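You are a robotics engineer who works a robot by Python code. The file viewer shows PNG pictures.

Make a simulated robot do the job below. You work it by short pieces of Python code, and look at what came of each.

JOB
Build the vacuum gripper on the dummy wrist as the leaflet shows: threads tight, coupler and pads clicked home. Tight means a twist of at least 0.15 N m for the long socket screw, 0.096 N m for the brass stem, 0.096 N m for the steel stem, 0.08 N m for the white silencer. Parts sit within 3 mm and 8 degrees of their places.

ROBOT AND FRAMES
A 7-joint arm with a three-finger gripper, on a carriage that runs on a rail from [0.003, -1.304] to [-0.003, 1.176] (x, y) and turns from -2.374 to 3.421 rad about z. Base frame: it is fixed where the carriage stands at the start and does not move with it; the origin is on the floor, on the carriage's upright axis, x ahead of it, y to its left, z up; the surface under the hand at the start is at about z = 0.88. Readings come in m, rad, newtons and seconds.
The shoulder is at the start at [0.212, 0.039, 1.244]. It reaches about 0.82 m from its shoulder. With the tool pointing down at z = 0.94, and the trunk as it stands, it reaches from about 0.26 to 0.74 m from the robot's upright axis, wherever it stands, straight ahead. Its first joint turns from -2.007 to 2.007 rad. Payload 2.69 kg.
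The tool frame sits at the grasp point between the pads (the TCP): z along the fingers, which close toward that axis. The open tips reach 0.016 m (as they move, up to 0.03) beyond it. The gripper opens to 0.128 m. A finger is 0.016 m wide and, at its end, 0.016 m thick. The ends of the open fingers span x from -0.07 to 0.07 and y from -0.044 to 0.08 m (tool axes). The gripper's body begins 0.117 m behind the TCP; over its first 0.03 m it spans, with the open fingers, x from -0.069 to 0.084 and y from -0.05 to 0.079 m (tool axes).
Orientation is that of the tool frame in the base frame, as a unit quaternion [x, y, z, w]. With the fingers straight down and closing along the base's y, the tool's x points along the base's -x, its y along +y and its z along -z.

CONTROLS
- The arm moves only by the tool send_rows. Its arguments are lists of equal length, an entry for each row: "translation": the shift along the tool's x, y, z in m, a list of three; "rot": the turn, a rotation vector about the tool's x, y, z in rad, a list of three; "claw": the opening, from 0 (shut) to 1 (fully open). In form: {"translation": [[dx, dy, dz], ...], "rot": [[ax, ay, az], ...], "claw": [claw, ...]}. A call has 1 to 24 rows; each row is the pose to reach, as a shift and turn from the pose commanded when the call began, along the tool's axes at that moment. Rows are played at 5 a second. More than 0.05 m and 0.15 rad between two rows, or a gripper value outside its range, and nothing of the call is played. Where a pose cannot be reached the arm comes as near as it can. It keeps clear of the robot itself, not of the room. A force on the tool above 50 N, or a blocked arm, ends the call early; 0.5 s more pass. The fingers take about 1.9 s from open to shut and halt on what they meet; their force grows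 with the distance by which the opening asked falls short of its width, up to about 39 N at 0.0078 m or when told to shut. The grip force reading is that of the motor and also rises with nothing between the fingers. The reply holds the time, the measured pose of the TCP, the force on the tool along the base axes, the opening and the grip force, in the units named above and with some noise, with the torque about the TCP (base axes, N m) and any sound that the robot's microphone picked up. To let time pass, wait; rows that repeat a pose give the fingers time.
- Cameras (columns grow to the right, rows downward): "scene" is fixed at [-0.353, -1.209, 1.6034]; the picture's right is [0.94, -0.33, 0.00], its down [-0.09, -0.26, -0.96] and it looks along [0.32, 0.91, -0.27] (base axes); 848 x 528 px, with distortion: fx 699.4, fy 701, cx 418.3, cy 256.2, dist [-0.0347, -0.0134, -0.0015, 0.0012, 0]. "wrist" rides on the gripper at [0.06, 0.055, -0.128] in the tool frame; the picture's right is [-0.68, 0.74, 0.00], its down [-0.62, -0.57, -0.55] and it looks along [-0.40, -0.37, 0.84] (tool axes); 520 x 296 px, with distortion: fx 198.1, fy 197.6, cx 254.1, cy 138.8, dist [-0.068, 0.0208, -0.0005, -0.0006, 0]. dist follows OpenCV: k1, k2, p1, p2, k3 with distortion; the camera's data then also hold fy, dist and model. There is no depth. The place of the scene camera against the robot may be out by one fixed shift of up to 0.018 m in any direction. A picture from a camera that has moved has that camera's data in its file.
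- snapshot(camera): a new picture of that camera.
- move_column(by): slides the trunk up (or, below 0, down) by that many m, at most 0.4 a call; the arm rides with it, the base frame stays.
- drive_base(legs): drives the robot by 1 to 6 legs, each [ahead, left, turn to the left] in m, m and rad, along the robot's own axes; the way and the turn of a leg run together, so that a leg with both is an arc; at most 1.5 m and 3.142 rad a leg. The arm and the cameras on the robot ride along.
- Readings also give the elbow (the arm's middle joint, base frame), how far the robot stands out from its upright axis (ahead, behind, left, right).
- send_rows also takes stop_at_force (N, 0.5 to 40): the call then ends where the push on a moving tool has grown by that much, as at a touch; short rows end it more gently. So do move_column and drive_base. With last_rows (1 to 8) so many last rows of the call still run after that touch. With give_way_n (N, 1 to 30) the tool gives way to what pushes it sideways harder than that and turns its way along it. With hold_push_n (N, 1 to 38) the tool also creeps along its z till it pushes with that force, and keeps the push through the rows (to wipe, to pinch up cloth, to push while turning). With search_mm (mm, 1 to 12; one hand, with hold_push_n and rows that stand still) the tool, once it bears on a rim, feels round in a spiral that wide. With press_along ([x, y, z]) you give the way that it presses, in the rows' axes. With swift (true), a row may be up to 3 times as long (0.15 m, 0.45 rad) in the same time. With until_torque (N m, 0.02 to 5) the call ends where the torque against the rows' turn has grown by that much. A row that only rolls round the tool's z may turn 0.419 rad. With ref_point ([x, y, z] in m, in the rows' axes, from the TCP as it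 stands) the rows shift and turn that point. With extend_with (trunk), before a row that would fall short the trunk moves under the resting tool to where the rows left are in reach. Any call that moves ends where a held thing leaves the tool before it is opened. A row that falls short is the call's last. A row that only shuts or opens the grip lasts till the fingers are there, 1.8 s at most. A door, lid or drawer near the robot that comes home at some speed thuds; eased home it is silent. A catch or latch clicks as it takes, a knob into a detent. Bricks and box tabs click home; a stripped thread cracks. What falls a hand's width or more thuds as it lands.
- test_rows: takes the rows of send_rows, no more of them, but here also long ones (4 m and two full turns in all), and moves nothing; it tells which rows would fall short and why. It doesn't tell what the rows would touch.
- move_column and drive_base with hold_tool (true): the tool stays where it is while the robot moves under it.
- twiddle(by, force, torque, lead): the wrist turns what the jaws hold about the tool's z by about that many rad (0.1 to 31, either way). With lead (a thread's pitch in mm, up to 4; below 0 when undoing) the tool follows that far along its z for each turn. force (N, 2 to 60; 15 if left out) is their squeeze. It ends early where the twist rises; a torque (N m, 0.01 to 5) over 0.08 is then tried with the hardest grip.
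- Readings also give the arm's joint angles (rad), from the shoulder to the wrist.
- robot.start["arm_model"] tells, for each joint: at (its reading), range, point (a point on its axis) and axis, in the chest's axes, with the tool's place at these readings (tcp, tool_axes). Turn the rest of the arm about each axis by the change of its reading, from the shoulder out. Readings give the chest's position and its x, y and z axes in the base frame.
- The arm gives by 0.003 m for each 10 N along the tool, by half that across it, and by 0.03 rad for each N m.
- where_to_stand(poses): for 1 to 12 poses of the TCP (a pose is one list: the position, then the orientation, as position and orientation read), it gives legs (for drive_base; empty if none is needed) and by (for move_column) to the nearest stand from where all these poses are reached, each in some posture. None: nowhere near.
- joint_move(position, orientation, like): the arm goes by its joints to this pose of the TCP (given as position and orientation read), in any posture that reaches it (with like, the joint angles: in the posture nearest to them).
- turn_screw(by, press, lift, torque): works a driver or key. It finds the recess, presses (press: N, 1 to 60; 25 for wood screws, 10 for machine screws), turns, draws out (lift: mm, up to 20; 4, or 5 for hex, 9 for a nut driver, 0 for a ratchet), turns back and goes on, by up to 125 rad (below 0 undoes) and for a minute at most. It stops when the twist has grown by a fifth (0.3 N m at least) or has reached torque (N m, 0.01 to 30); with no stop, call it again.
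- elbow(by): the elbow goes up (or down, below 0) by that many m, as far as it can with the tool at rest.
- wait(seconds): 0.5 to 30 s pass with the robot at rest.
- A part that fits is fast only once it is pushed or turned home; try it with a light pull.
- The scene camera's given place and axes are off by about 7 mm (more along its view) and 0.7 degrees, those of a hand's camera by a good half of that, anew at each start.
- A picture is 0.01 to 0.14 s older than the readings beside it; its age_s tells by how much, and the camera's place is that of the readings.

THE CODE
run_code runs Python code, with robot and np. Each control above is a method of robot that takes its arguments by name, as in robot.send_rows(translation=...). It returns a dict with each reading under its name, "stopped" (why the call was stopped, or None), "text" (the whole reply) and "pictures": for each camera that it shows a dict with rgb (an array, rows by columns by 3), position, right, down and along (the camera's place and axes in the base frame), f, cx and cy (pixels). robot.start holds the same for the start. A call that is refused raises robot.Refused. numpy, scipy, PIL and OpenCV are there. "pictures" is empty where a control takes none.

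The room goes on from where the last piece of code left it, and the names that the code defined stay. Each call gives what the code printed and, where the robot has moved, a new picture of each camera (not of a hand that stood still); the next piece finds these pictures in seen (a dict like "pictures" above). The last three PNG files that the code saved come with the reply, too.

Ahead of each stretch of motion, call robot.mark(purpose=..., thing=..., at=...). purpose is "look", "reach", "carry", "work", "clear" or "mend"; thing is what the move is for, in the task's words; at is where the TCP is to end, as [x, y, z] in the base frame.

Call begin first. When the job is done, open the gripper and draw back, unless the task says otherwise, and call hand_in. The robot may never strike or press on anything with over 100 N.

Request:
begin()

```text
The code runs in /workdir/runs/start0.
time_s: 0.0
position: [0.4829, 0.0004, 1.2594]
orientation: [0.0, 1.0, 0.0, 0.0]
force: [0.2, 0.1, 0.1]
wrist_torque: [-0.02, 0.04, 0.03]
finger_gap: 0.1281
grasp_force: 0.0
joint angles: [-0.253, 0.398, 0.01, 1.759, -0.492, 1.641, -0.637]
elbow: [0.2494, 0.0361, 1.5496]
trunk travel left (down, up): [-0.881, 0.109]
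robot x, y, heading: [0.0004, 0.0003, 0.003]
stands out: [0.563, 0.218, 1.386, 1.514]
chest position: [0.0003, -0.0006, 1.2636]
chest axes: [[1.0, 0.0, 0.0], [0.0, 1.0, 0.0], [0.0, 0.0, 1.0]]
at 0 s; pictures: scene, wrist
```

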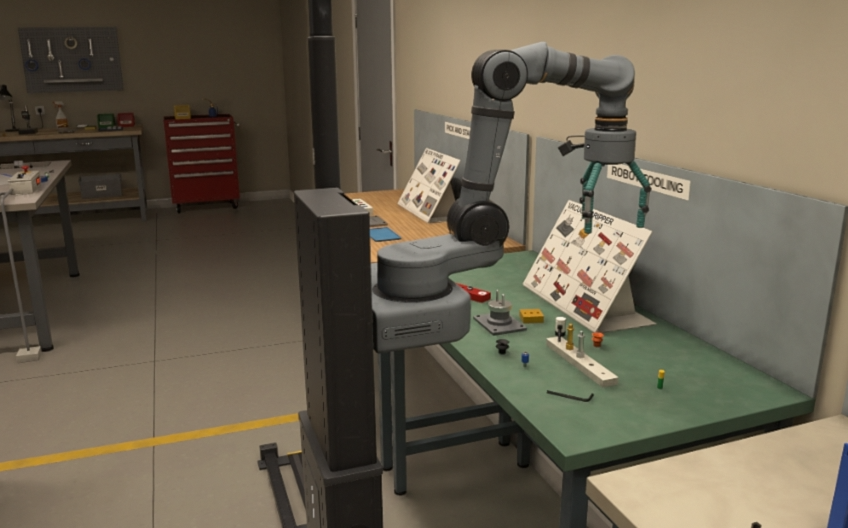

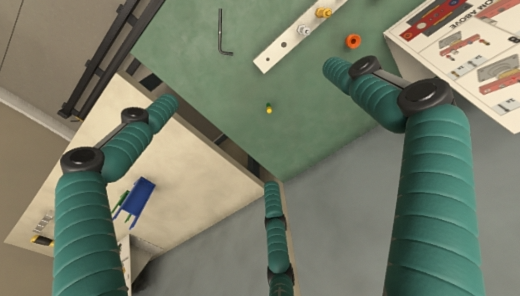

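```python
import numpy as np, cv2
from PIL import Image
s=robot.start
print(s.keys())
for k,v in s.items():
    if k not in('pictures',): print(k,v)
for c,p in s['pictures'].items():
    print(c,{k:v for k,v in p.items() if k!='rgb'})
def crop(p,x0,y0,x1,y1,sc,name):
    im=p['rgb'] if isinstance(p,dict) else p
    im=Image.fromarray(np.asarray(im).astype(np.uint8)[y0:y1,x0:x1]).resize((int((x1-x0)*sc),int((y1-y0)*sc)),Image.LANCZOS); im.save(name)
crop(s['pictures']['scene'],510,190,670,340,7,'a.png')
crop(s['pictures']['scene'],440,270,690,420,5,'b.png')
```

```text
dict_keys(['stopped', 'text', 'time_s', 'position', 'orientation', 'force', 'wrist_torque', 'finger_gap', 'grasp_force', 'joint angles', 'elbow', 'trunk travel left (down, up)', 'robot x, y, heading', 'stands out', 'chest position', 'chest axes', 'pictures', 'arm_model'])
stopped None
text time_s: 0.0
position: [0.4829, 0.0004, 1.2594]
orientation: [0.0, 1.0, 0.0, 0.0]
force: [0.2, 0.1, 0.1]
wrist_torque: [-0.02, 0.04, 0.03]
finger_gap: 0.1281
grasp_force: 0.0
joint angles: [-0.253, 0.398, 0.01, 1.759, -0.492, 1.641, -0.637]
elbow: [0.2494, 0.0361, 1.5496]
trunk travel left (down, up): [-0.881, 0.109]
robot x, y, heading: [0.0004, 0.0003, 0.003]
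stands out: [0.563, 0.218, 1.386, 1.514]
chest position: [0.0003, -0.0006, 1.2636]
chest axes: [[1.0, 0.0, 0.0], [0.0, 1.0, 0.0], [0.0, 0.0, 1.0]]
time_s 0.0
position [0.4829, 0.0004, 1.2594]
orientation [0.0, 1.0, 0.0, 0.0]
force [0.2, 0.1, 0.1]
wrist_torque [-0.02, 0.04, 0.03]
finger_gap 0.1281
grasp_force 0.0
joint angles [-0.253, 0.398, 0.01, 1.759, -0.492, 1.641, -0.637]
elbow [0.2494, 0.0361, 1.5496]
trunk travel left (down, up) [-0.881, 0.109]
robot x, y, heading [0.0004, 0.0003, 0.003]
stands out [0.563, 0.218, 1.386, 1.514]
chest position [0.0003, -0.0006, 1.2636]
chest axes [[1.0, 0.0, 0.0], [0.0, 1.0, 0.0], [0.0, 0.0, 1.0]]
arm_model {'at': [-0.25325, 0.39776, 0.00995, 1.76016, -0.49218, 1.64043, -0.6367], 'range': [[-1.95477, 1.95477], [-2.35619, 2.35619], [-0.31416, 2.70526], [0.03491, 2.56563], [-2.86234, 2.86234], [-2.86234, 2.86234], [-3.00197, 3.00197]], 'point': [[0.06, 0.0, -0.1], [0.212, 0.0393, -0.02], [0.212, 0.0393, 0.0], [0.2496, 0.0339, 0.2868], [0.3288, 0.0223, 0.3065], [0.4825, 0.0, 0.2751], [0.4825, 0.0, 0.2051]], 'axis': [[0.0, 0.0, -1.0], [0.0, 0.0, -1.0], [0.144, 0.9896, 0.0], [0.144, 0.9896, 0.0], [0.97, -0.1411, -0.1979], [0.5149, 0.6963, -0.5001], [0.0001, 0.0001, -1.0]], 'slides': [False, False, False, False, False, False, False], 'tcp': [0.4826, 0.0, -0.0049], 'tool_axes': [[-1.0, 0.0, -0.0001], [0.0, 1.0, 0.0001], [0.0001, 0.0001, -1.0]]}
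scene {'position': array([-0.353 , -1.209 ,  1.6034]), 'right': array([ 0.9439, -0.3304,  0.    ]), 'down': array([-0.0899, -0.2567, -0.9623]), 'along': array([ 0.3179,  0.9083, -0.272 ]), 'f': 699.4, 'cx': 418.3, 'cy': 256.2, 'fy': 701.0, 'dist': array([-0.0347, -0.0134, -0.0015,  0.0012,  0.    ]), 'model': 'radial', 'age_s': 0.052}
wrist {'position': array([0.4224, 0.0549, 1.3862]), 'right': array([0.6754, 0.7375, 0.0021]), 'down': array([ 0.6168, -0.5663,  0.5466]), 'along': array([ 0.4043, -0.3678, -0.8374]), 'f': 198.1, 'cx': 254.1, 'cy': 138.8, 'fy': 197.6, 'dist': array([-0.068 ,  0.0208, -0.0005, -0.0006,  0.    ]), 'model': 'radial', 'age_s': 0.031}
at 0 s; pictures: a.png, b.png
```

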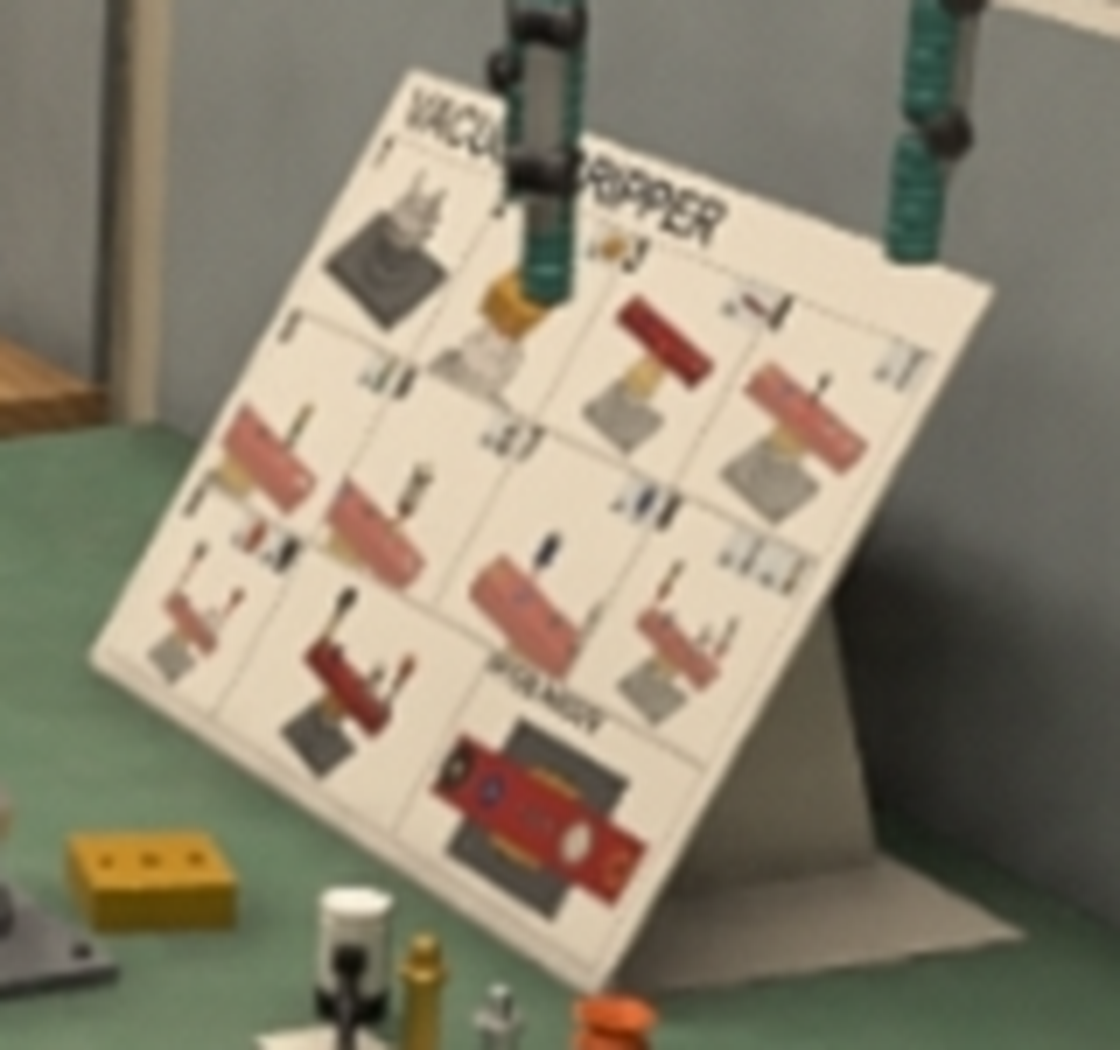

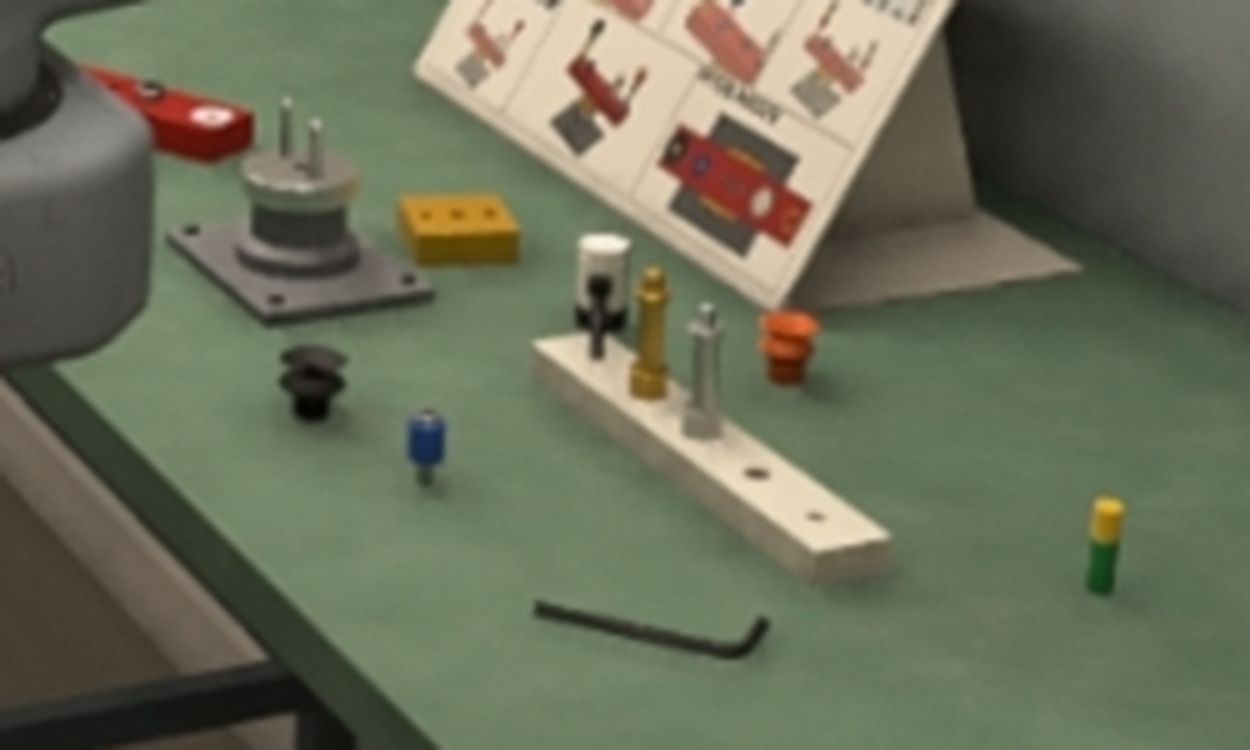

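```python
from scipy.spatial.transform import Rotation as Rot, Slerp
def Kof(p): return np.array([[p['f'],0,p['cx']],[0,p.get('fy',p['f']),p['cy']],[0,0,1.]])
def Rc(p): return np.stack([p['right'],p['down'],p['along']],1)
def ray(p,u,v):
    n=cv2.undistortPointsIter(np.array([[[u,v]]],float),Kof(p),np.array(p['dist'],float),None,None,(3,50,1e-9))[0,0]
    d=Rc(p)@np.array([n[0],n[1],1.]); return np.array(p['position'],float),d/np.linalg.norm(d)
def onz(p,u,v,z):
    o,d=ray(p,u,v); return o+d*(z-o[2])/d[2]
def proj(p,X):
    X=np.atleast_2d(np.array(X,float)); Y=(X-p['position'])@np.linalg.inv(Rc(p)).T
    uv,_=cv2.projectPoints(Y,np.zeros(3),np.zeros(3),Kof(p),np.array(p['dist'],float)); return uv[:,0].squeeze()
def tri(obs):
    A=np.zeros((3,3));b=np.zeros(3);rs=[]
    for p,u,v in obs:
        o,d=ray(p,u,v);M=np.eye(3)-np.outer(d,d);A+=M;b+=M@o;rs.append((o,M))
    X=np.linalg.solve(A,b);return X,[float(np.linalg.norm(M@(X-o))) for o,M in rs]
np.set_printoptions(precision=4,suppress=True,linewidth=160)
S0=s['pictures']['scene'];W0=s['pictures']['wrist']
def B(x,y): return (440+(x+.5)/5-.5,270+(y+.5)/5-.5)
for n,(x,y) in dict(black=(310,415),blue=(425,482),orange=(786,378),marker=(1100,590),keyend=(537,610),keybend=(738,652),keyshort=(765,622),plateL=(168,245),plateF=(268,328),plateR=(433,298),yelL=(412,265),yelR=(518,261),red=(213,162),rack1=(532,370),rack2=(815,582),rack3=(890,565),leafL=(416,72),leafR=(778,312)).items():
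    print(n,onz(S0,*B(x,y),0.88))
print(tri([(S0,*B(1107,503)),(W0,269,111)]))
print(tri([(S0,*B(738,652)),(W0,220,52)]))
print(tri([(S0,*B(789,320)),(W0,353,41)]))
crop(W0,180,0,520,150,4,'a.png')
```

```text
black [0.3945 0.2815 0.88  ]
blue [0.4121 0.1892 0.88  ]
orange [0.6514 0.2411 0.88  ]
marker [ 0.6489 -0.0204  0.88  ]
keyend [0.3958 0.0495 0.88  ]
keybend [ 0.4593 -0.0163  0.88  ]
keyshort [0.4865 0.0045 0.88  ]
plateL [0.4235 0.5291 0.88  ]
plateF [0.4242 0.3951 0.88  ]
plateR [0.5295 0.4044 0.88  ]
yelL [0.5419 0.4535 0.88  ]
yelR [0.602  0.4389 0.88  ]
red [0.5073 0.6514 0.88  ]
rack1 [0.5308 0.2956 0.88  ]
rack2 [0.5303 0.0312 0.88  ]
rack3 [0.5732 0.0345 0.88  ]
leafL [0.709  0.7701 0.88  ]
leafR [0.699  0.3221 0.88  ]
(array([ 0.6062, -0.0606,  0.9455]), [0.006468422090945375, 0.006468422090945576])
(array([ 0.4298, -0.0553,  0.9041]), [0.0024444848135519413, 0.0024444848135518455])
(array([0.5985, 0.1722, 0.9458]), [0.0035551459798745847, 0.003555145979874494])
at 0 s; pictures: a.png
```

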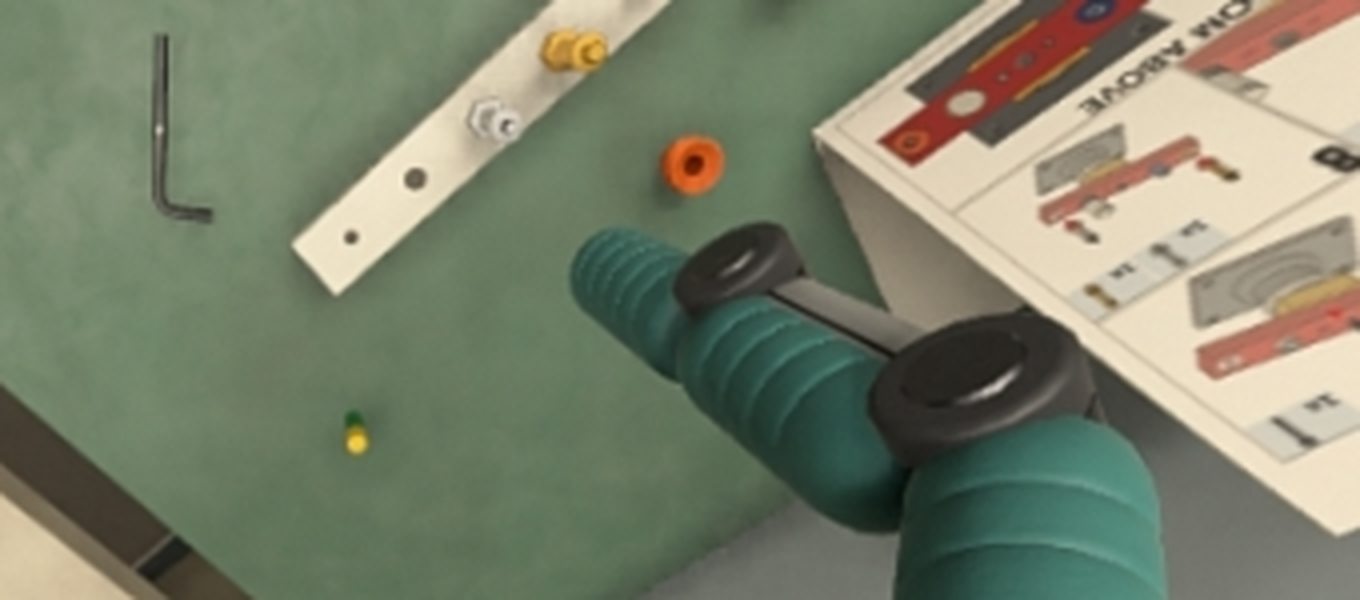

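```python
robot.mark(purpose="reach",thing="dummy wrist and its parts",at=[0.483,0.36,1.259])
r=robot.drive_base(legs=[[0,0.36,0]])
print(r['text'])
```

```text
time_s: 2.7
position: [0.4833, 0.3545, 1.2591]
orientation: [0.003, 1.0, 0.0, 0.0]
force: [-0.7, 0.0, -0.4]
wrist_torque: [-0.03, 0.0, -0.03]
finger_gap: 0.1281
grasp_force: 0.1
joint angles: [-0.253, 0.398, 0.01, 1.759, -0.492, 1.641, -0.637]
elbow: [0.2505, 0.3904, 1.5491]
trunk travel left (down, up): [-0.881, 0.109]
robot x, y, heading: [0.0016, 0.3567, -0.011]
stands out: [0.563, 0.219, 1.03, 1.872]
chest position: [0.0001, 0.3578, 1.2642]
chest axes: [[1.0, -0.0075, 0.0001], [0.0075, 1.0, -0.0005], [-0.0001, 0.0005, 1.0]]
at 3 s; pictures: scene, wrist
```

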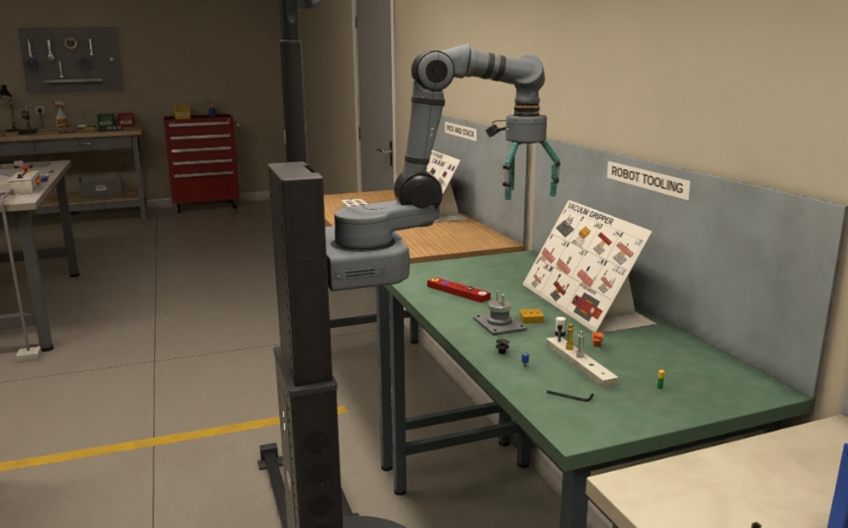

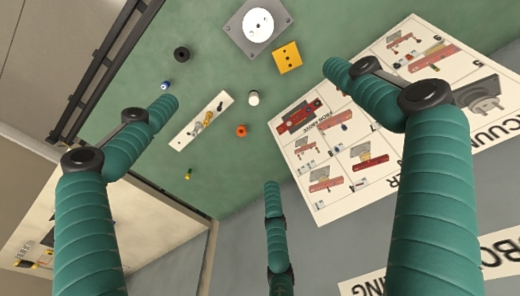

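```python
def snap(cam,n=6):
    ps=[]
    for i in range(n):
        r=robot.snapshot(camera=cam); ps.append(r['pictures'][cam])
    p=dict(ps[0]); p['rgb']=np.mean([q['rgb'].astype(float) for q in ps],0).round().astype(np.uint8)
    for k in('position','right','down','along'): p[k]=np.mean([q[k] for q in ps],0)
    p['sd']=np.std([q['position'] for q in ps],0); p['r']=r
    return p
S1=snap('scene');W1=snap('wrist')
print(W1['r']['text'],W1['sd'],W1['position'])
crop(S1,510,190,670,340,7,'a.png')
crop(S1,420,265,620,375,7,'b.png')
crop(W1,150,0,350,190,6,'c.png')
```

```text
taken [0. 0. 0.] [0.4228 0.4096 1.3868]
at 3 s; pictures: a.png, b.png, c.png
```

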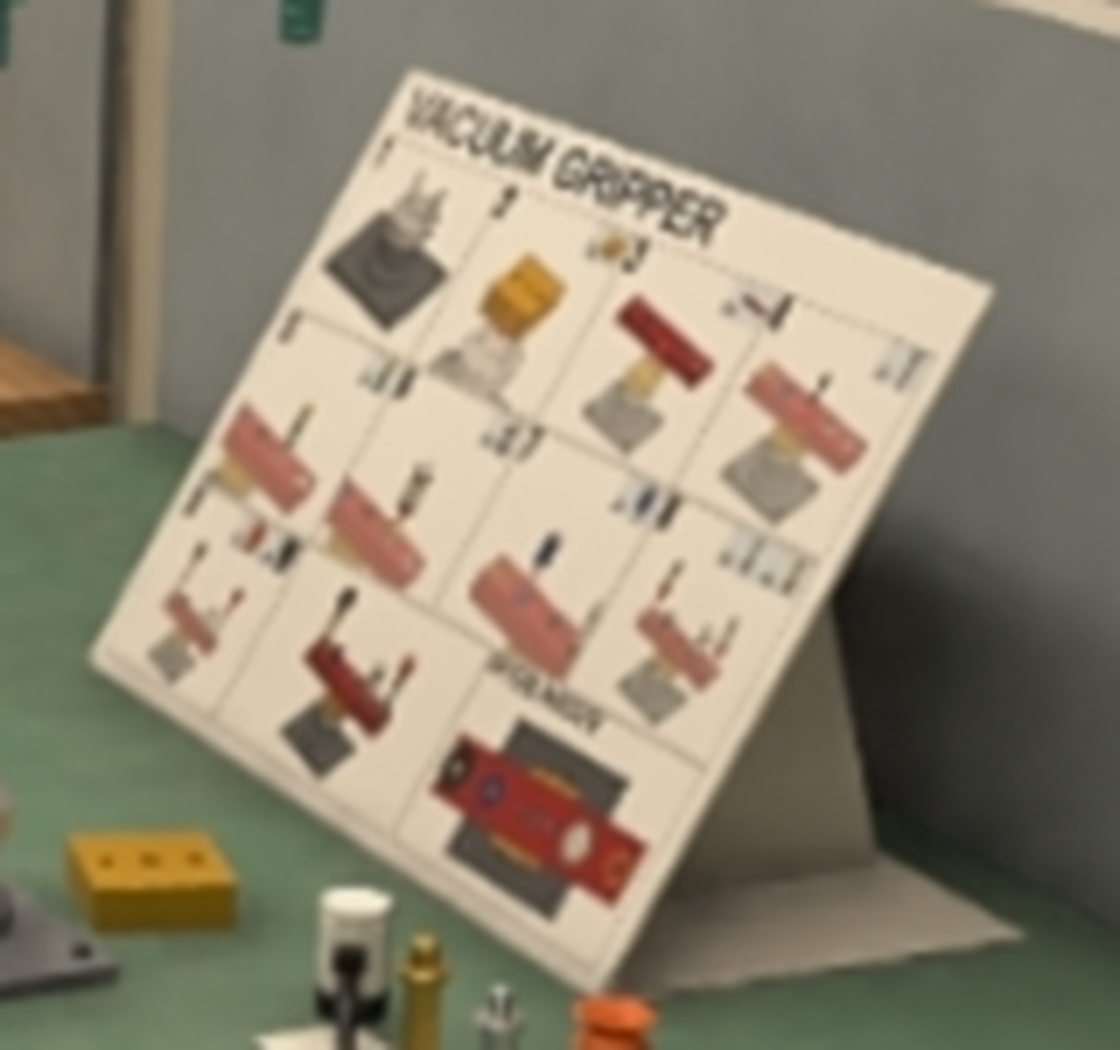

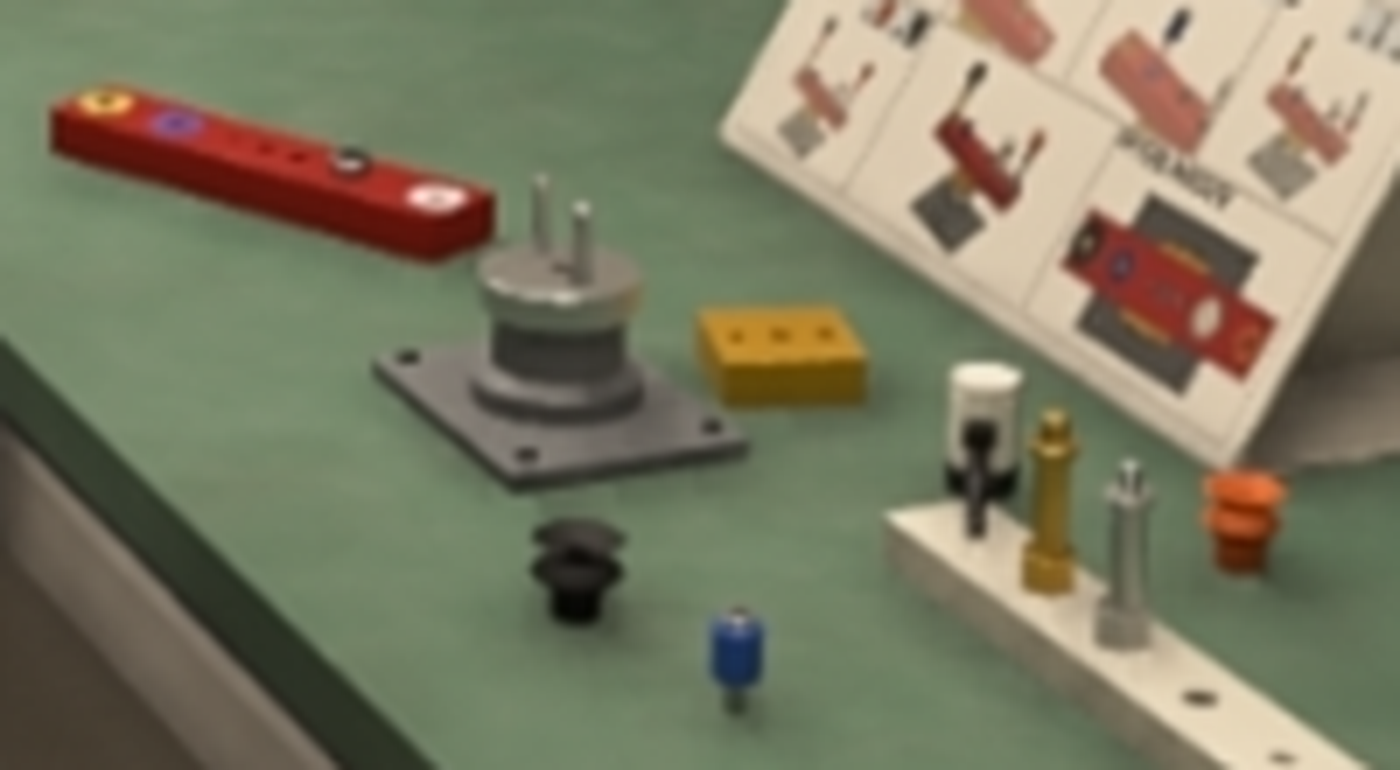

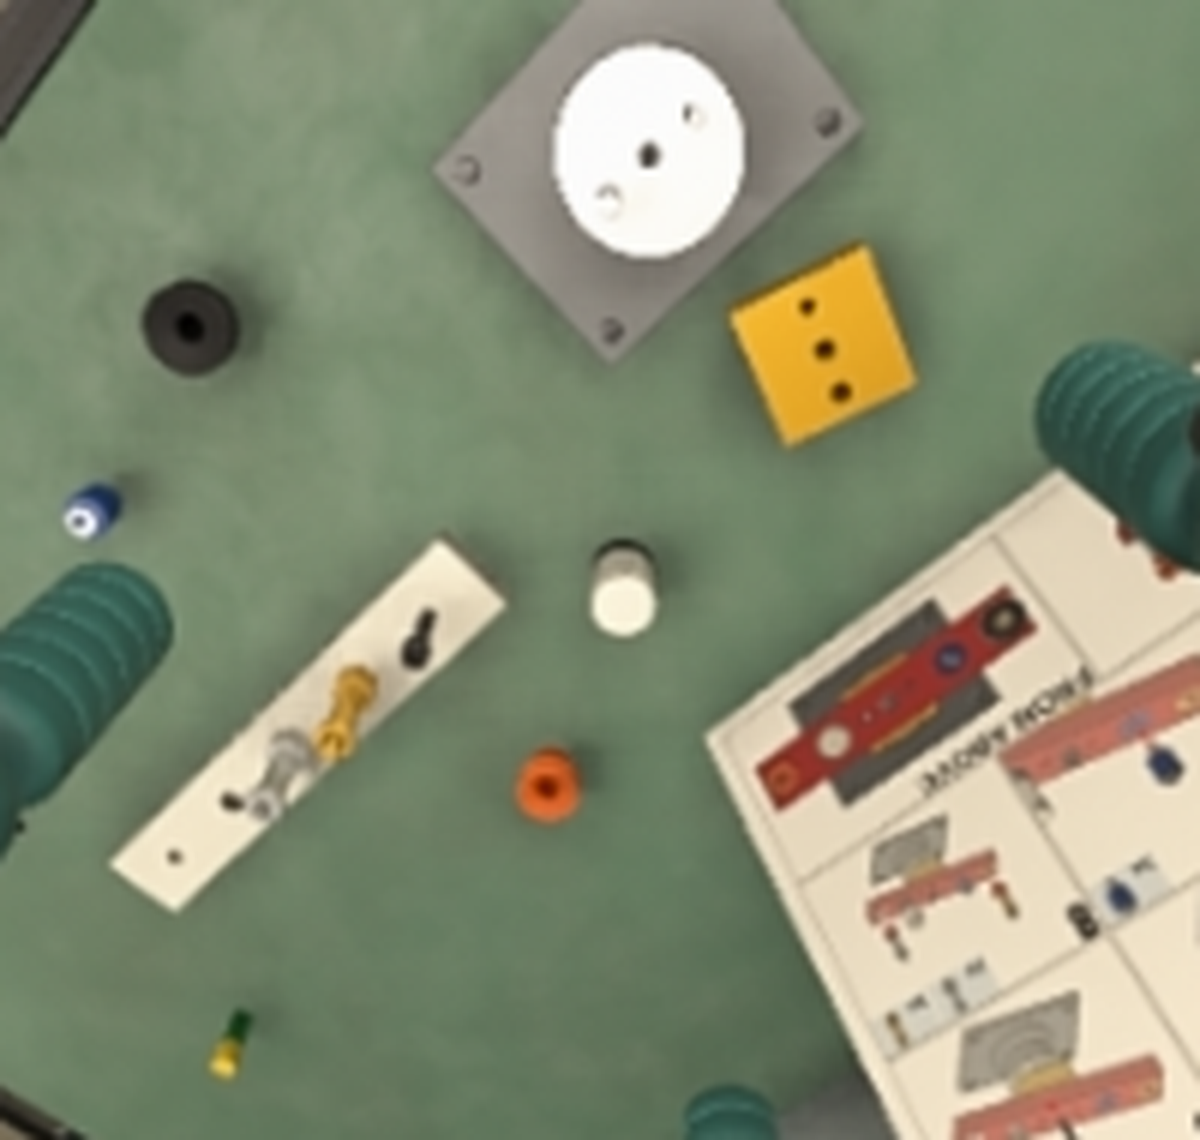

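```python
def U(x0,y0,sc): return lambda x,y:(x0+(x+.5)/sc-.5,y0+(y+.5)/sc-.5)
A=U(510,190,7);Bb=U(420,265,7);C=U(150,0,6);D=U(180,0,4)
print('leafBR',tri([(W0,*D(815,133)),(W1,*C(706,737))]),tri([(S1,*A(597,995)),(W1,*C(706,737))]))
print('leafBL',tri([(S1,*A(90,657)),(W1,413,13)]))
print('leafTR',tri([(S1,*A(995,288)),(W1,319,227)]))
print('rack small hole',tri([(W0,*D(351,237)),(W1,*C(174,856))]),tri([(S1,*B(815,516)),(W1,*C(174,856))]))
print('rack big hole',tri([(W0,*D(415,178)),(W1,*C(231,801))]))
print('orange top',tri([(W0,*D(694,166)),(W1,*C(548,791))]))
print('brass top',tri([(W0,*D(594,50)),(W1,*C(333,744))]),tri([(S1,*Bb(1054,414)),(W1,*C(333,744))]))
print('steel top',tri([(W0,*D(506,126)),(W1,*C(261,810))]),tri([(S1,*Bb(1131,466)),(W1,*C(261,810))]))
for n,a,b in [('flange hole',(563,268),(649,154)),('yel c',(780,334),(824,349)),('yel small',(736,336),(807,306)),('yel big',(825,332),(841,392)),('sil top',(986,376),(623,604)),('black top',(579,537),(189,327)),('blue top',(738,617),(79,521)),('screw top',(980,424),(414,655)),('boltF',(527,453),(466,170)),('boltR',(712,425),(611,330))]:
    print(n,tri([(S1,*Bb(*a)),(W1,*C(*b))]))
for n,a in [('red yel',(106,100)),('red white',(437,197))]: print(n,onz(S1,*Bb(*a),0.925))
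```

```text
leafBR (array([0.6491, 0.2526, 0.8846]), [0.0015340172100744983, 0.001534017210074548]) (array([0.6445, 0.2567, 0.9094]), [0.007972481158387716, 0.007972481158387619])
leafBL (array([0.6413, 0.6507, 0.9256]), [0.0019810045496188216, 0.0019810045496190497])
leafTR (array([0.7929, 0.2531, 1.1629]), [0.013501846877523371, 0.013501846877523028])
rack small hole (array([0.513 , 0.0149, 0.8946]), [0.0011622051657674151, 0.0011622051657675676]) (array([0.5152, 0.0259, 0.9148]), [0.007770502805723304, 0.007770502805723454])
rack big hole (array([0.5129, 0.0632, 0.895 ]), [0.0010642477271981022, 0.0010642477271978743])
orange top (array([0.6109, 0.1849, 0.9042]), [0.0010281456278660051, 0.0010281456278660194])
brass top (array([0.5138, 0.1599, 0.9558]), [0.0008015525543387027, 0.0008015525543386254]) (array([0.5141, 0.1708, 0.9815]), [0.006927632833396004, 0.006927632833395988])
steel top (array([0.5136, 0.1103, 0.9535]), [0.0006220363179726184, 0.0006220363179724104]) (array([0.5147, 0.1234, 0.9795]), [0.007766621182395498, 0.007766621182395455])
flange hole (array([0.4431, 0.4008, 0.9689]), [0.0009741953381946996, 0.0009741953381947111])
yel c (array([0.5378, 0.4032, 0.9287]), [0.0032349370069559387, 0.0032349370069559764])
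yel small (array([0.5215, 0.4081, 0.9284]), [0.002747964268624879, 0.002747964268624911])
yel big (array([0.5546, 0.3982, 0.929 ]), [0.003652225341207702, 0.0036522253412077585])
sil top (array([0.5573, 0.2853, 0.9496]), [0.005851606113980949, 0.005851606113980845])
black top (array([0.3724, 0.2402, 0.9305]), [0.0019634516205545684, 0.001963451620554492])
blue top (array([0.3869, 0.1503, 0.9346]), [0.002977310874220127, 0.002977310874220203])
screw top (array([0.5131, 0.2148, 0.9624]), [0.00557194032349696, 0.005571940323496794])
boltF (array([0.4054, 0.3494, 0.9169]), [0.0009132374769814146, 0.000913237476981344])
boltR (array([0.4808, 0.3491, 0.9181]), [0.0027915738884284036, 0.0027915738884284206])
red yel [0.4016 0.788  0.925 ]
red white [0.4876 0.6121 0.925 ]
at 3 s; pictures: none, as the robot has not moved
```

```python
cs=np.array([onz(W1,*C(*q),0.90) for q in [(729,316),(865,248),(917,381),(788,448)]])
print(cs,np.linalg.norm(cs-np.roll(cs,1,0),axis=1))
for q in [(807,306),(824,349),(841,392)]: print(onz(W1,*C(*q),0.90))
for q in [(649,154),(554,150),(745,150)]: print(onz(W1,*C(*q),0.94))
for q in [(609,198),(694,115)]: print(onz(W1,*C(*q),0.97))
def rectify(p,O,ex,ey,w,h,res,name=None,interp=cv2.INTER_CUBIC):
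    nx,ny=int(w/res),int(h/res)
    gx,gy=np.meshgrid((np.arange(nx)+.5)*res,(np.arange(ny)+.5)*res)
    X=np.array(O)+gx.reshape(-1,1)*np.array(ex)+gy.reshape(-1,1)*np.array(ey)
    Y=(X-p['position'])@np.linalg.inv(Rc(p)).T
    x=Y[:,0]/Y[:,2];y=Y[:,1]/Y[:,2];k1,k2,p1,p2,k3=p['dist'];r2=x*x+y*y
    f=1+k1*r2+k2*r2*r2
    u=p['f']*(x*f+2*p1*x*y+p2*(r2+2*x*x))+p['cx'];v=p['fy']*(y*f+p1*(r2+2*y*y)+2*p2*x*y)+p['cy']
    u[Y[:,2]<=0]=-99
    im=cv2.remap(p['rgb'],u.reshape(ny,nx).astype(np.float32),v.reshape(ny,nx).astype(np.float32),interp)
    if name: Image.fromarray(im).save(name)
    return im
up=np.array([0.155,0,0.26]);up/=np.linalg.norm(up)
rectify(W1,np.array([0.647,0.69,0.88])+up*0.33,[0,-1,0],-up,0.46,0.34,0.0004,'a.png')
crop(S1,480,100,580,210,8,'b.png')
```

```text
[[0.5074 0.3848 0.9   ]
 [0.5234 0.4382 0.9   ]
 [0.5762 0.424  0.9   ]
 [0.5623 0.3695 0.9   ]] [0.057  0.0558 0.0547 0.0562]
[0.5248 0.4092 0.9   ]
[0.5417 0.4042 0.9   ]
[0.5592 0.399  0.9   ]
[0.4435 0.4006 0.94  ]
[0.4213 0.3784 0.94  ]
[0.4642 0.4248 0.94  ]
[0.4428 0.3836 0.97  ]
[0.4436 0.4185 0.97  ]
at 3 s; pictures: a.png, b.png
```

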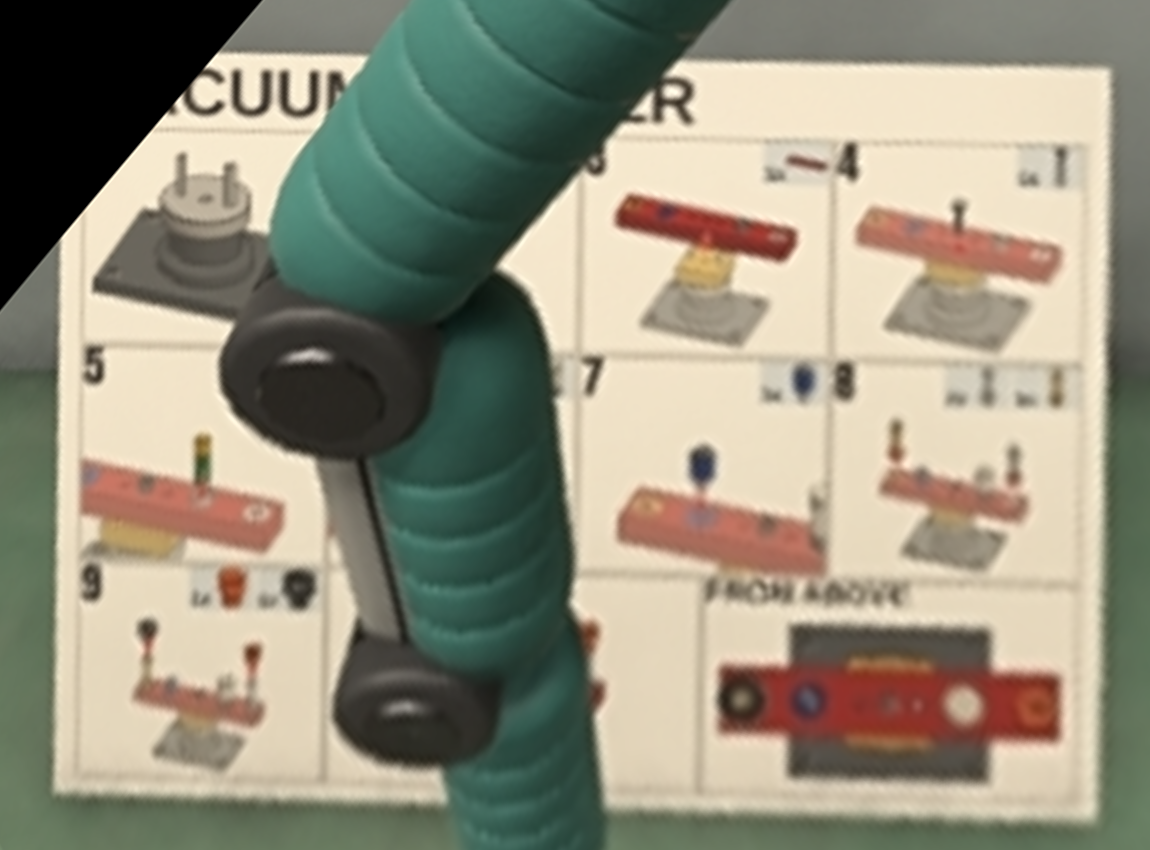

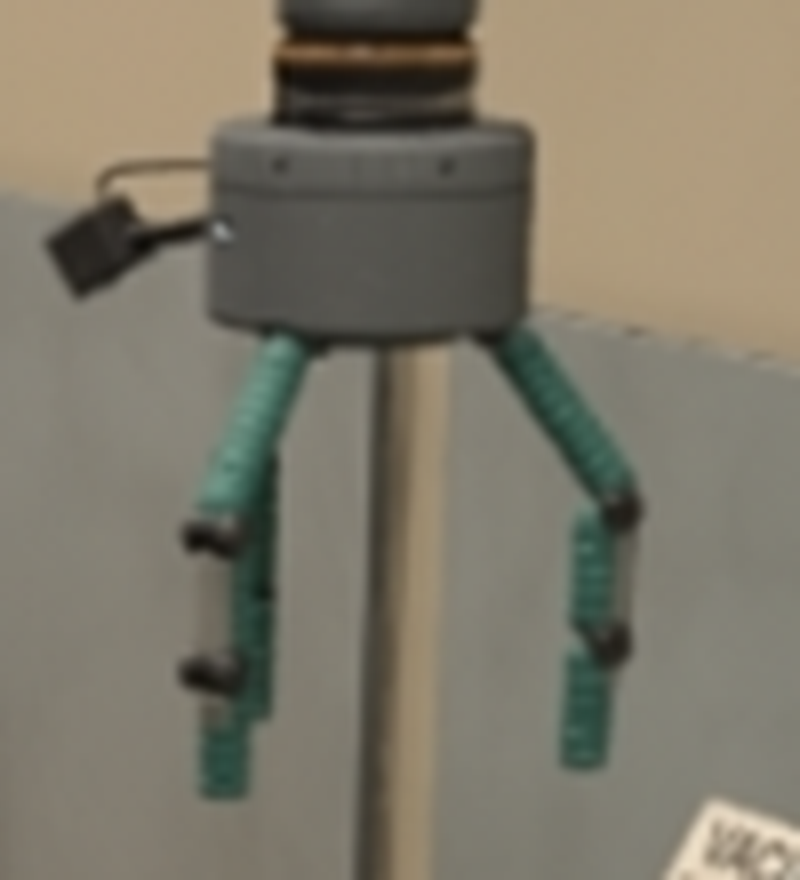

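```python
R0=np.diag([-1.,1,-1])
def orth(M):
    u,_,vt=np.linalg.svd(M);return u@vt
Rt0=orth(np.array(s['arm_model']['tool_axes']).T)
Rm=Rt0.T@orth(Rc(W0)); tm=np.array([0.0602,0.0549,-0.1275])
def toolof(p):
    R=orth(Rc(p))@Rm.T; return np.array(p['position'])-R@tm,R
def pose(): return toolof(robot.snapshot(camera='wrist')['pictures']['wrist'])
def Ry(psi): return Rot.from_euler('z',psi,degrees=True).as_matrix()@R0
def yawof(R): return np.degrees(Rot.from_matrix(R@R0.T).as_euler('zyx'))
claw=1.0; LOG=[]
def rep(r):
    p,R=pose(); LOG.append((r['position'],p,R))
    print('t',r['time_s'],'pos',p,'rd',r['position'],'ypr',yawof(R).round(2),'F',r['force'],'T',r['wrist_torque'],'gap',r['finger_gap'],'gf',r['grasp_force'],'stop',r['stopped'],'q',r['joint angles'])
    known=('time_s','position','orientation','force:','wrist_torque','finger_gap','grasp_force','joint angles','elbow','trunk travel','robot x','stands out','chest ')
    for l in r['text'].split('\n'):
        if not l.startswith(known): print('   >>',l)
def plan(pts,R1=None,gap=None,vmax=0.035,wmax=0.13,blend=0.03,rs=(0,1),gs=(0,1),nmin=2):
    p0,Ra=pose(); P=[p0]+[np.array(q,float) for q in pts]
    if R1 is None: R1=Ra
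    elif np.isscalar(R1): R1=Ry(R1)
    path=[P[0]]
    for i in range(1,len(P)-1):
        a,b,c=P[i-1],P[i],P[i+1];la,lc=np.linalg.norm(b-a),np.linalg.norm(c-b)
        s0=b+(a-b)/la*min(blend,la*.5);s1=b+(c-b)/lc*min(blend,lc*.5)
        for t in np.linspace(0,1,12): path.append((1-t)**2*s0+2*t*(1-t)*b+t*t*s1)
    path.append(P[-1]);path=np.array(path)
    L=np.r_[0,np.cumsum(np.linalg.norm(np.diff(path,axis=0),axis=1))]
    rv=Rot.from_matrix(Ra.T@R1).as_rotvec()
    n=int(np.ceil(max(L[-1]/vmax*1.34,np.linalg.norm(rv)/wmax*1.34/(rs[1]-rs[0]),nmin)));n=min(n,24)
    t=np.arange(1,n+1)/n;a=.25
    u=np.where(t<a,t*t/(2*a),np.where(t>1-a,(1-a)-(1-t)**2/(2*a),t-a/2))/(1-a)
    X=np.stack([np.interp(u*L[-1],L,path[:,k]) for k in range(3)],1)
    ur=np.clip((u-rs[0])/(rs[1]-rs[0]),0,1);ug=np.clip((u-gs[0])/(gs[1]-gs[0]),0,1)
    c1=claw if gap is None else min(1,gap/0.128)
    return dict(translation=((X-p0)@Ra).tolist(),rot=np.outer(ur,rv).tolist(),claw=(claw+(c1-claw)*ug).clip(0,1).tolist())
def send(rows,**k):
    global claw
    r=robot.send_rows(**rows,**k); claw=rows['claw'][-1]; rep(r); return r
def go(pts,R1=None,gap=None,opts={},**k): return send(plan(pts,R1,gap,**k),**opts)
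robot.mark(purpose="reach",thing="yellow spacer",at=[0.52,0.40,1.11])
rows=plan([[0.52,0.40,1.11]],5,0.10)
print(robot.test_rows(**rows)['text'])
r=send(rows)
W2=snap('wrist')
rectify(W2,np.array([0.647,0.69,0.88])+up*0.33,[0,-1,0],-up,0.46,0.34,0.0004,'a.png')
crop(W2,0,0,520,296,3,'b.png')
```

```text
every row is in reach
t 4.6 pos [0.5218 0.3988 1.1103] rd [0.5202, 0.3991, 1.1094] ypr [ 4.83 -0.19 -0.04] F [-0.1, 0.7, 0.2] T [0.01, -0.02, -0.01] gap 0.1016 gf 0.0 stop None q [-0.38, 0.421, 0.314, 2.021, -0.243, 0.937, -0.386]
   >> joints allow a turn about the tool's z of: [3.665, -2.793]
at 5 s; pictures: scene, wrist, a.png, b.png
```

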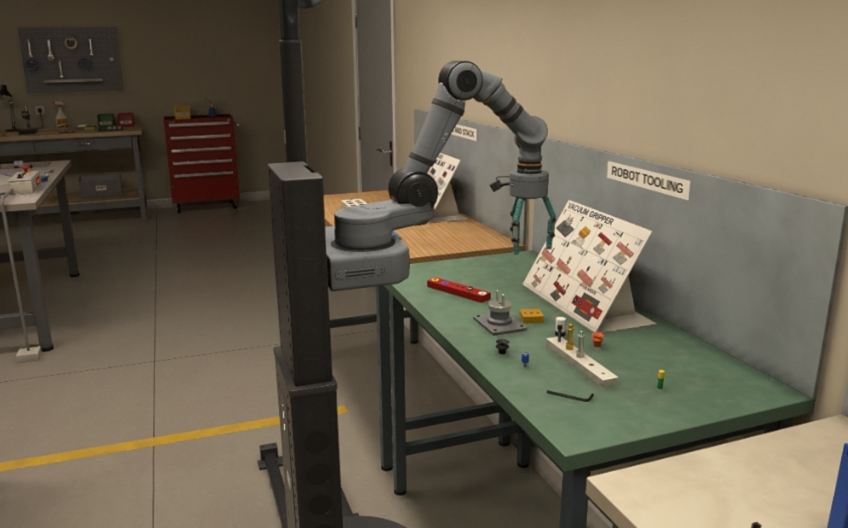

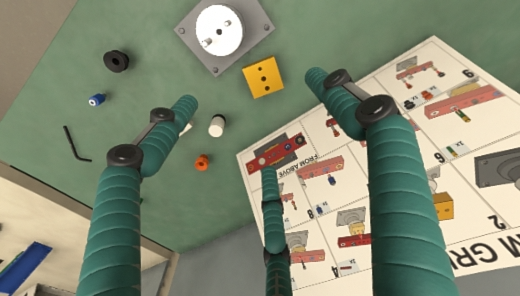

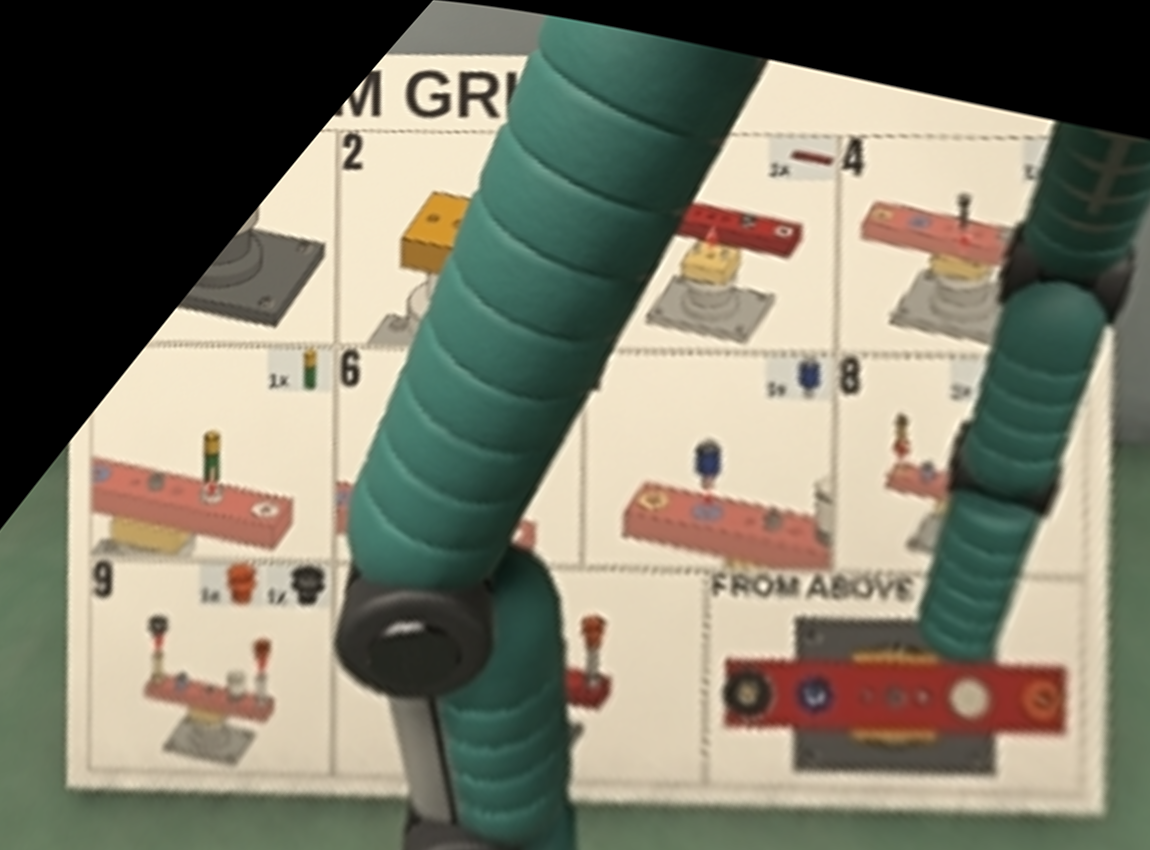

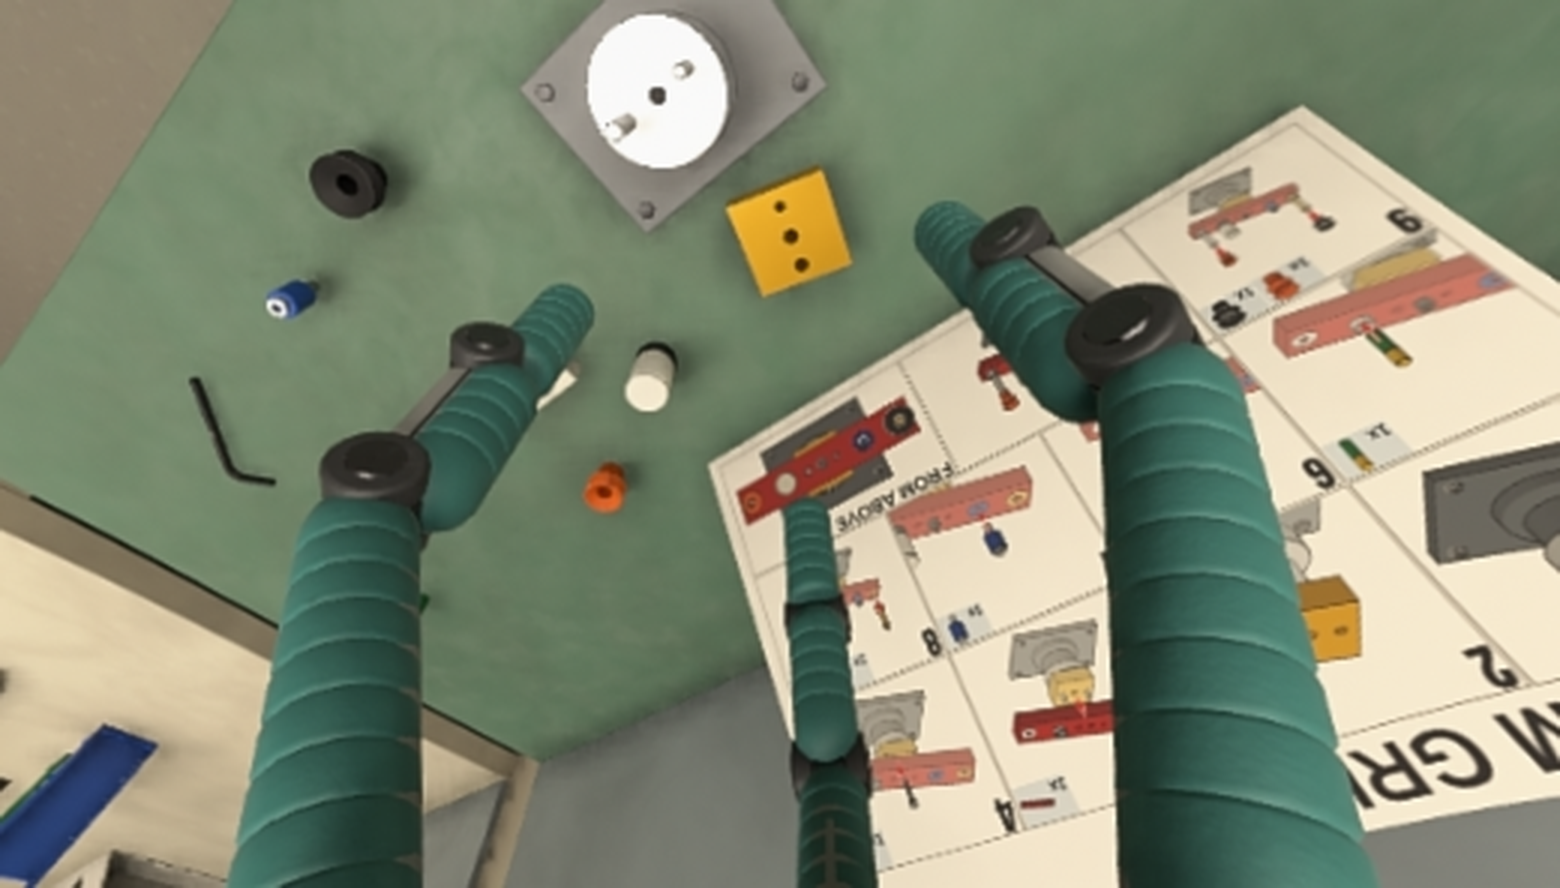

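```python
print(r['text']); print(r['pictures'].keys())
if 'wrist' in r['pictures']: print(toolof(r['pictures']['wrist'])[0],yawof(toolof(r['pictures']['wrist'])[1]))
print(toolof(seen['wrist'])[0],toolof(W2)[0],W2['sd'],pose()[0]); print(W2['r'].keys())
print(Rm, Rt0)
crop(W2,165,0,295,110,10,'a.png')
crop(W1,215,0,315,85,13,'b.png')
```

```text
time_s: 4.6
position: [0.5202, 0.3991, 1.1094]
orientation: [-0.043, 0.999, 0.001, 0.0]
force: [-0.1, 0.7, 0.2]
wrist_torque: [0.01, -0.02, -0.01]
finger_gap: 0.1016
grasp_force: 0.0
joint angles: [-0.38, 0.421, 0.314, 2.021, -0.243, 0.937, -0.386]
elbow: [0.3278, 0.4082, 1.5253]
joints allow a turn about the tool's z of: [3.665, -2.793]
trunk travel left (down, up): [-0.881, 0.109]
robot x, y, heading: [0.0016, 0.357, -0.011]
stands out: [0.593, 0.219, 1.03, 1.873]
chest position: [0.0001, 0.3575, 1.2642]
chest axes: [[1.0, -0.0076, 0.0001], [0.0076, 1.0, 0.0], [-0.0001, 0.0, 1.0]]
dict_keys([])
[0.5218 0.3988 1.1103] [0.5218 0.3988 1.1103] [0. 0. 0.] [0.5218 0.3988 1.1103]
dict_keys(['stopped', 'text', 'taken', 'pictures'])
[[-0.6753 -0.6169 -0.4042]
 [ 0.7375 -0.5663 -0.3679]
 [-0.002  -0.5466  0.8374]] [[-1.     -0.      0.0001]
 [ 0.      1.      0.0001]
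 [-0.0001  0.0001 -1.    ]]
at 5 s; pictures: a.png, b.png
```

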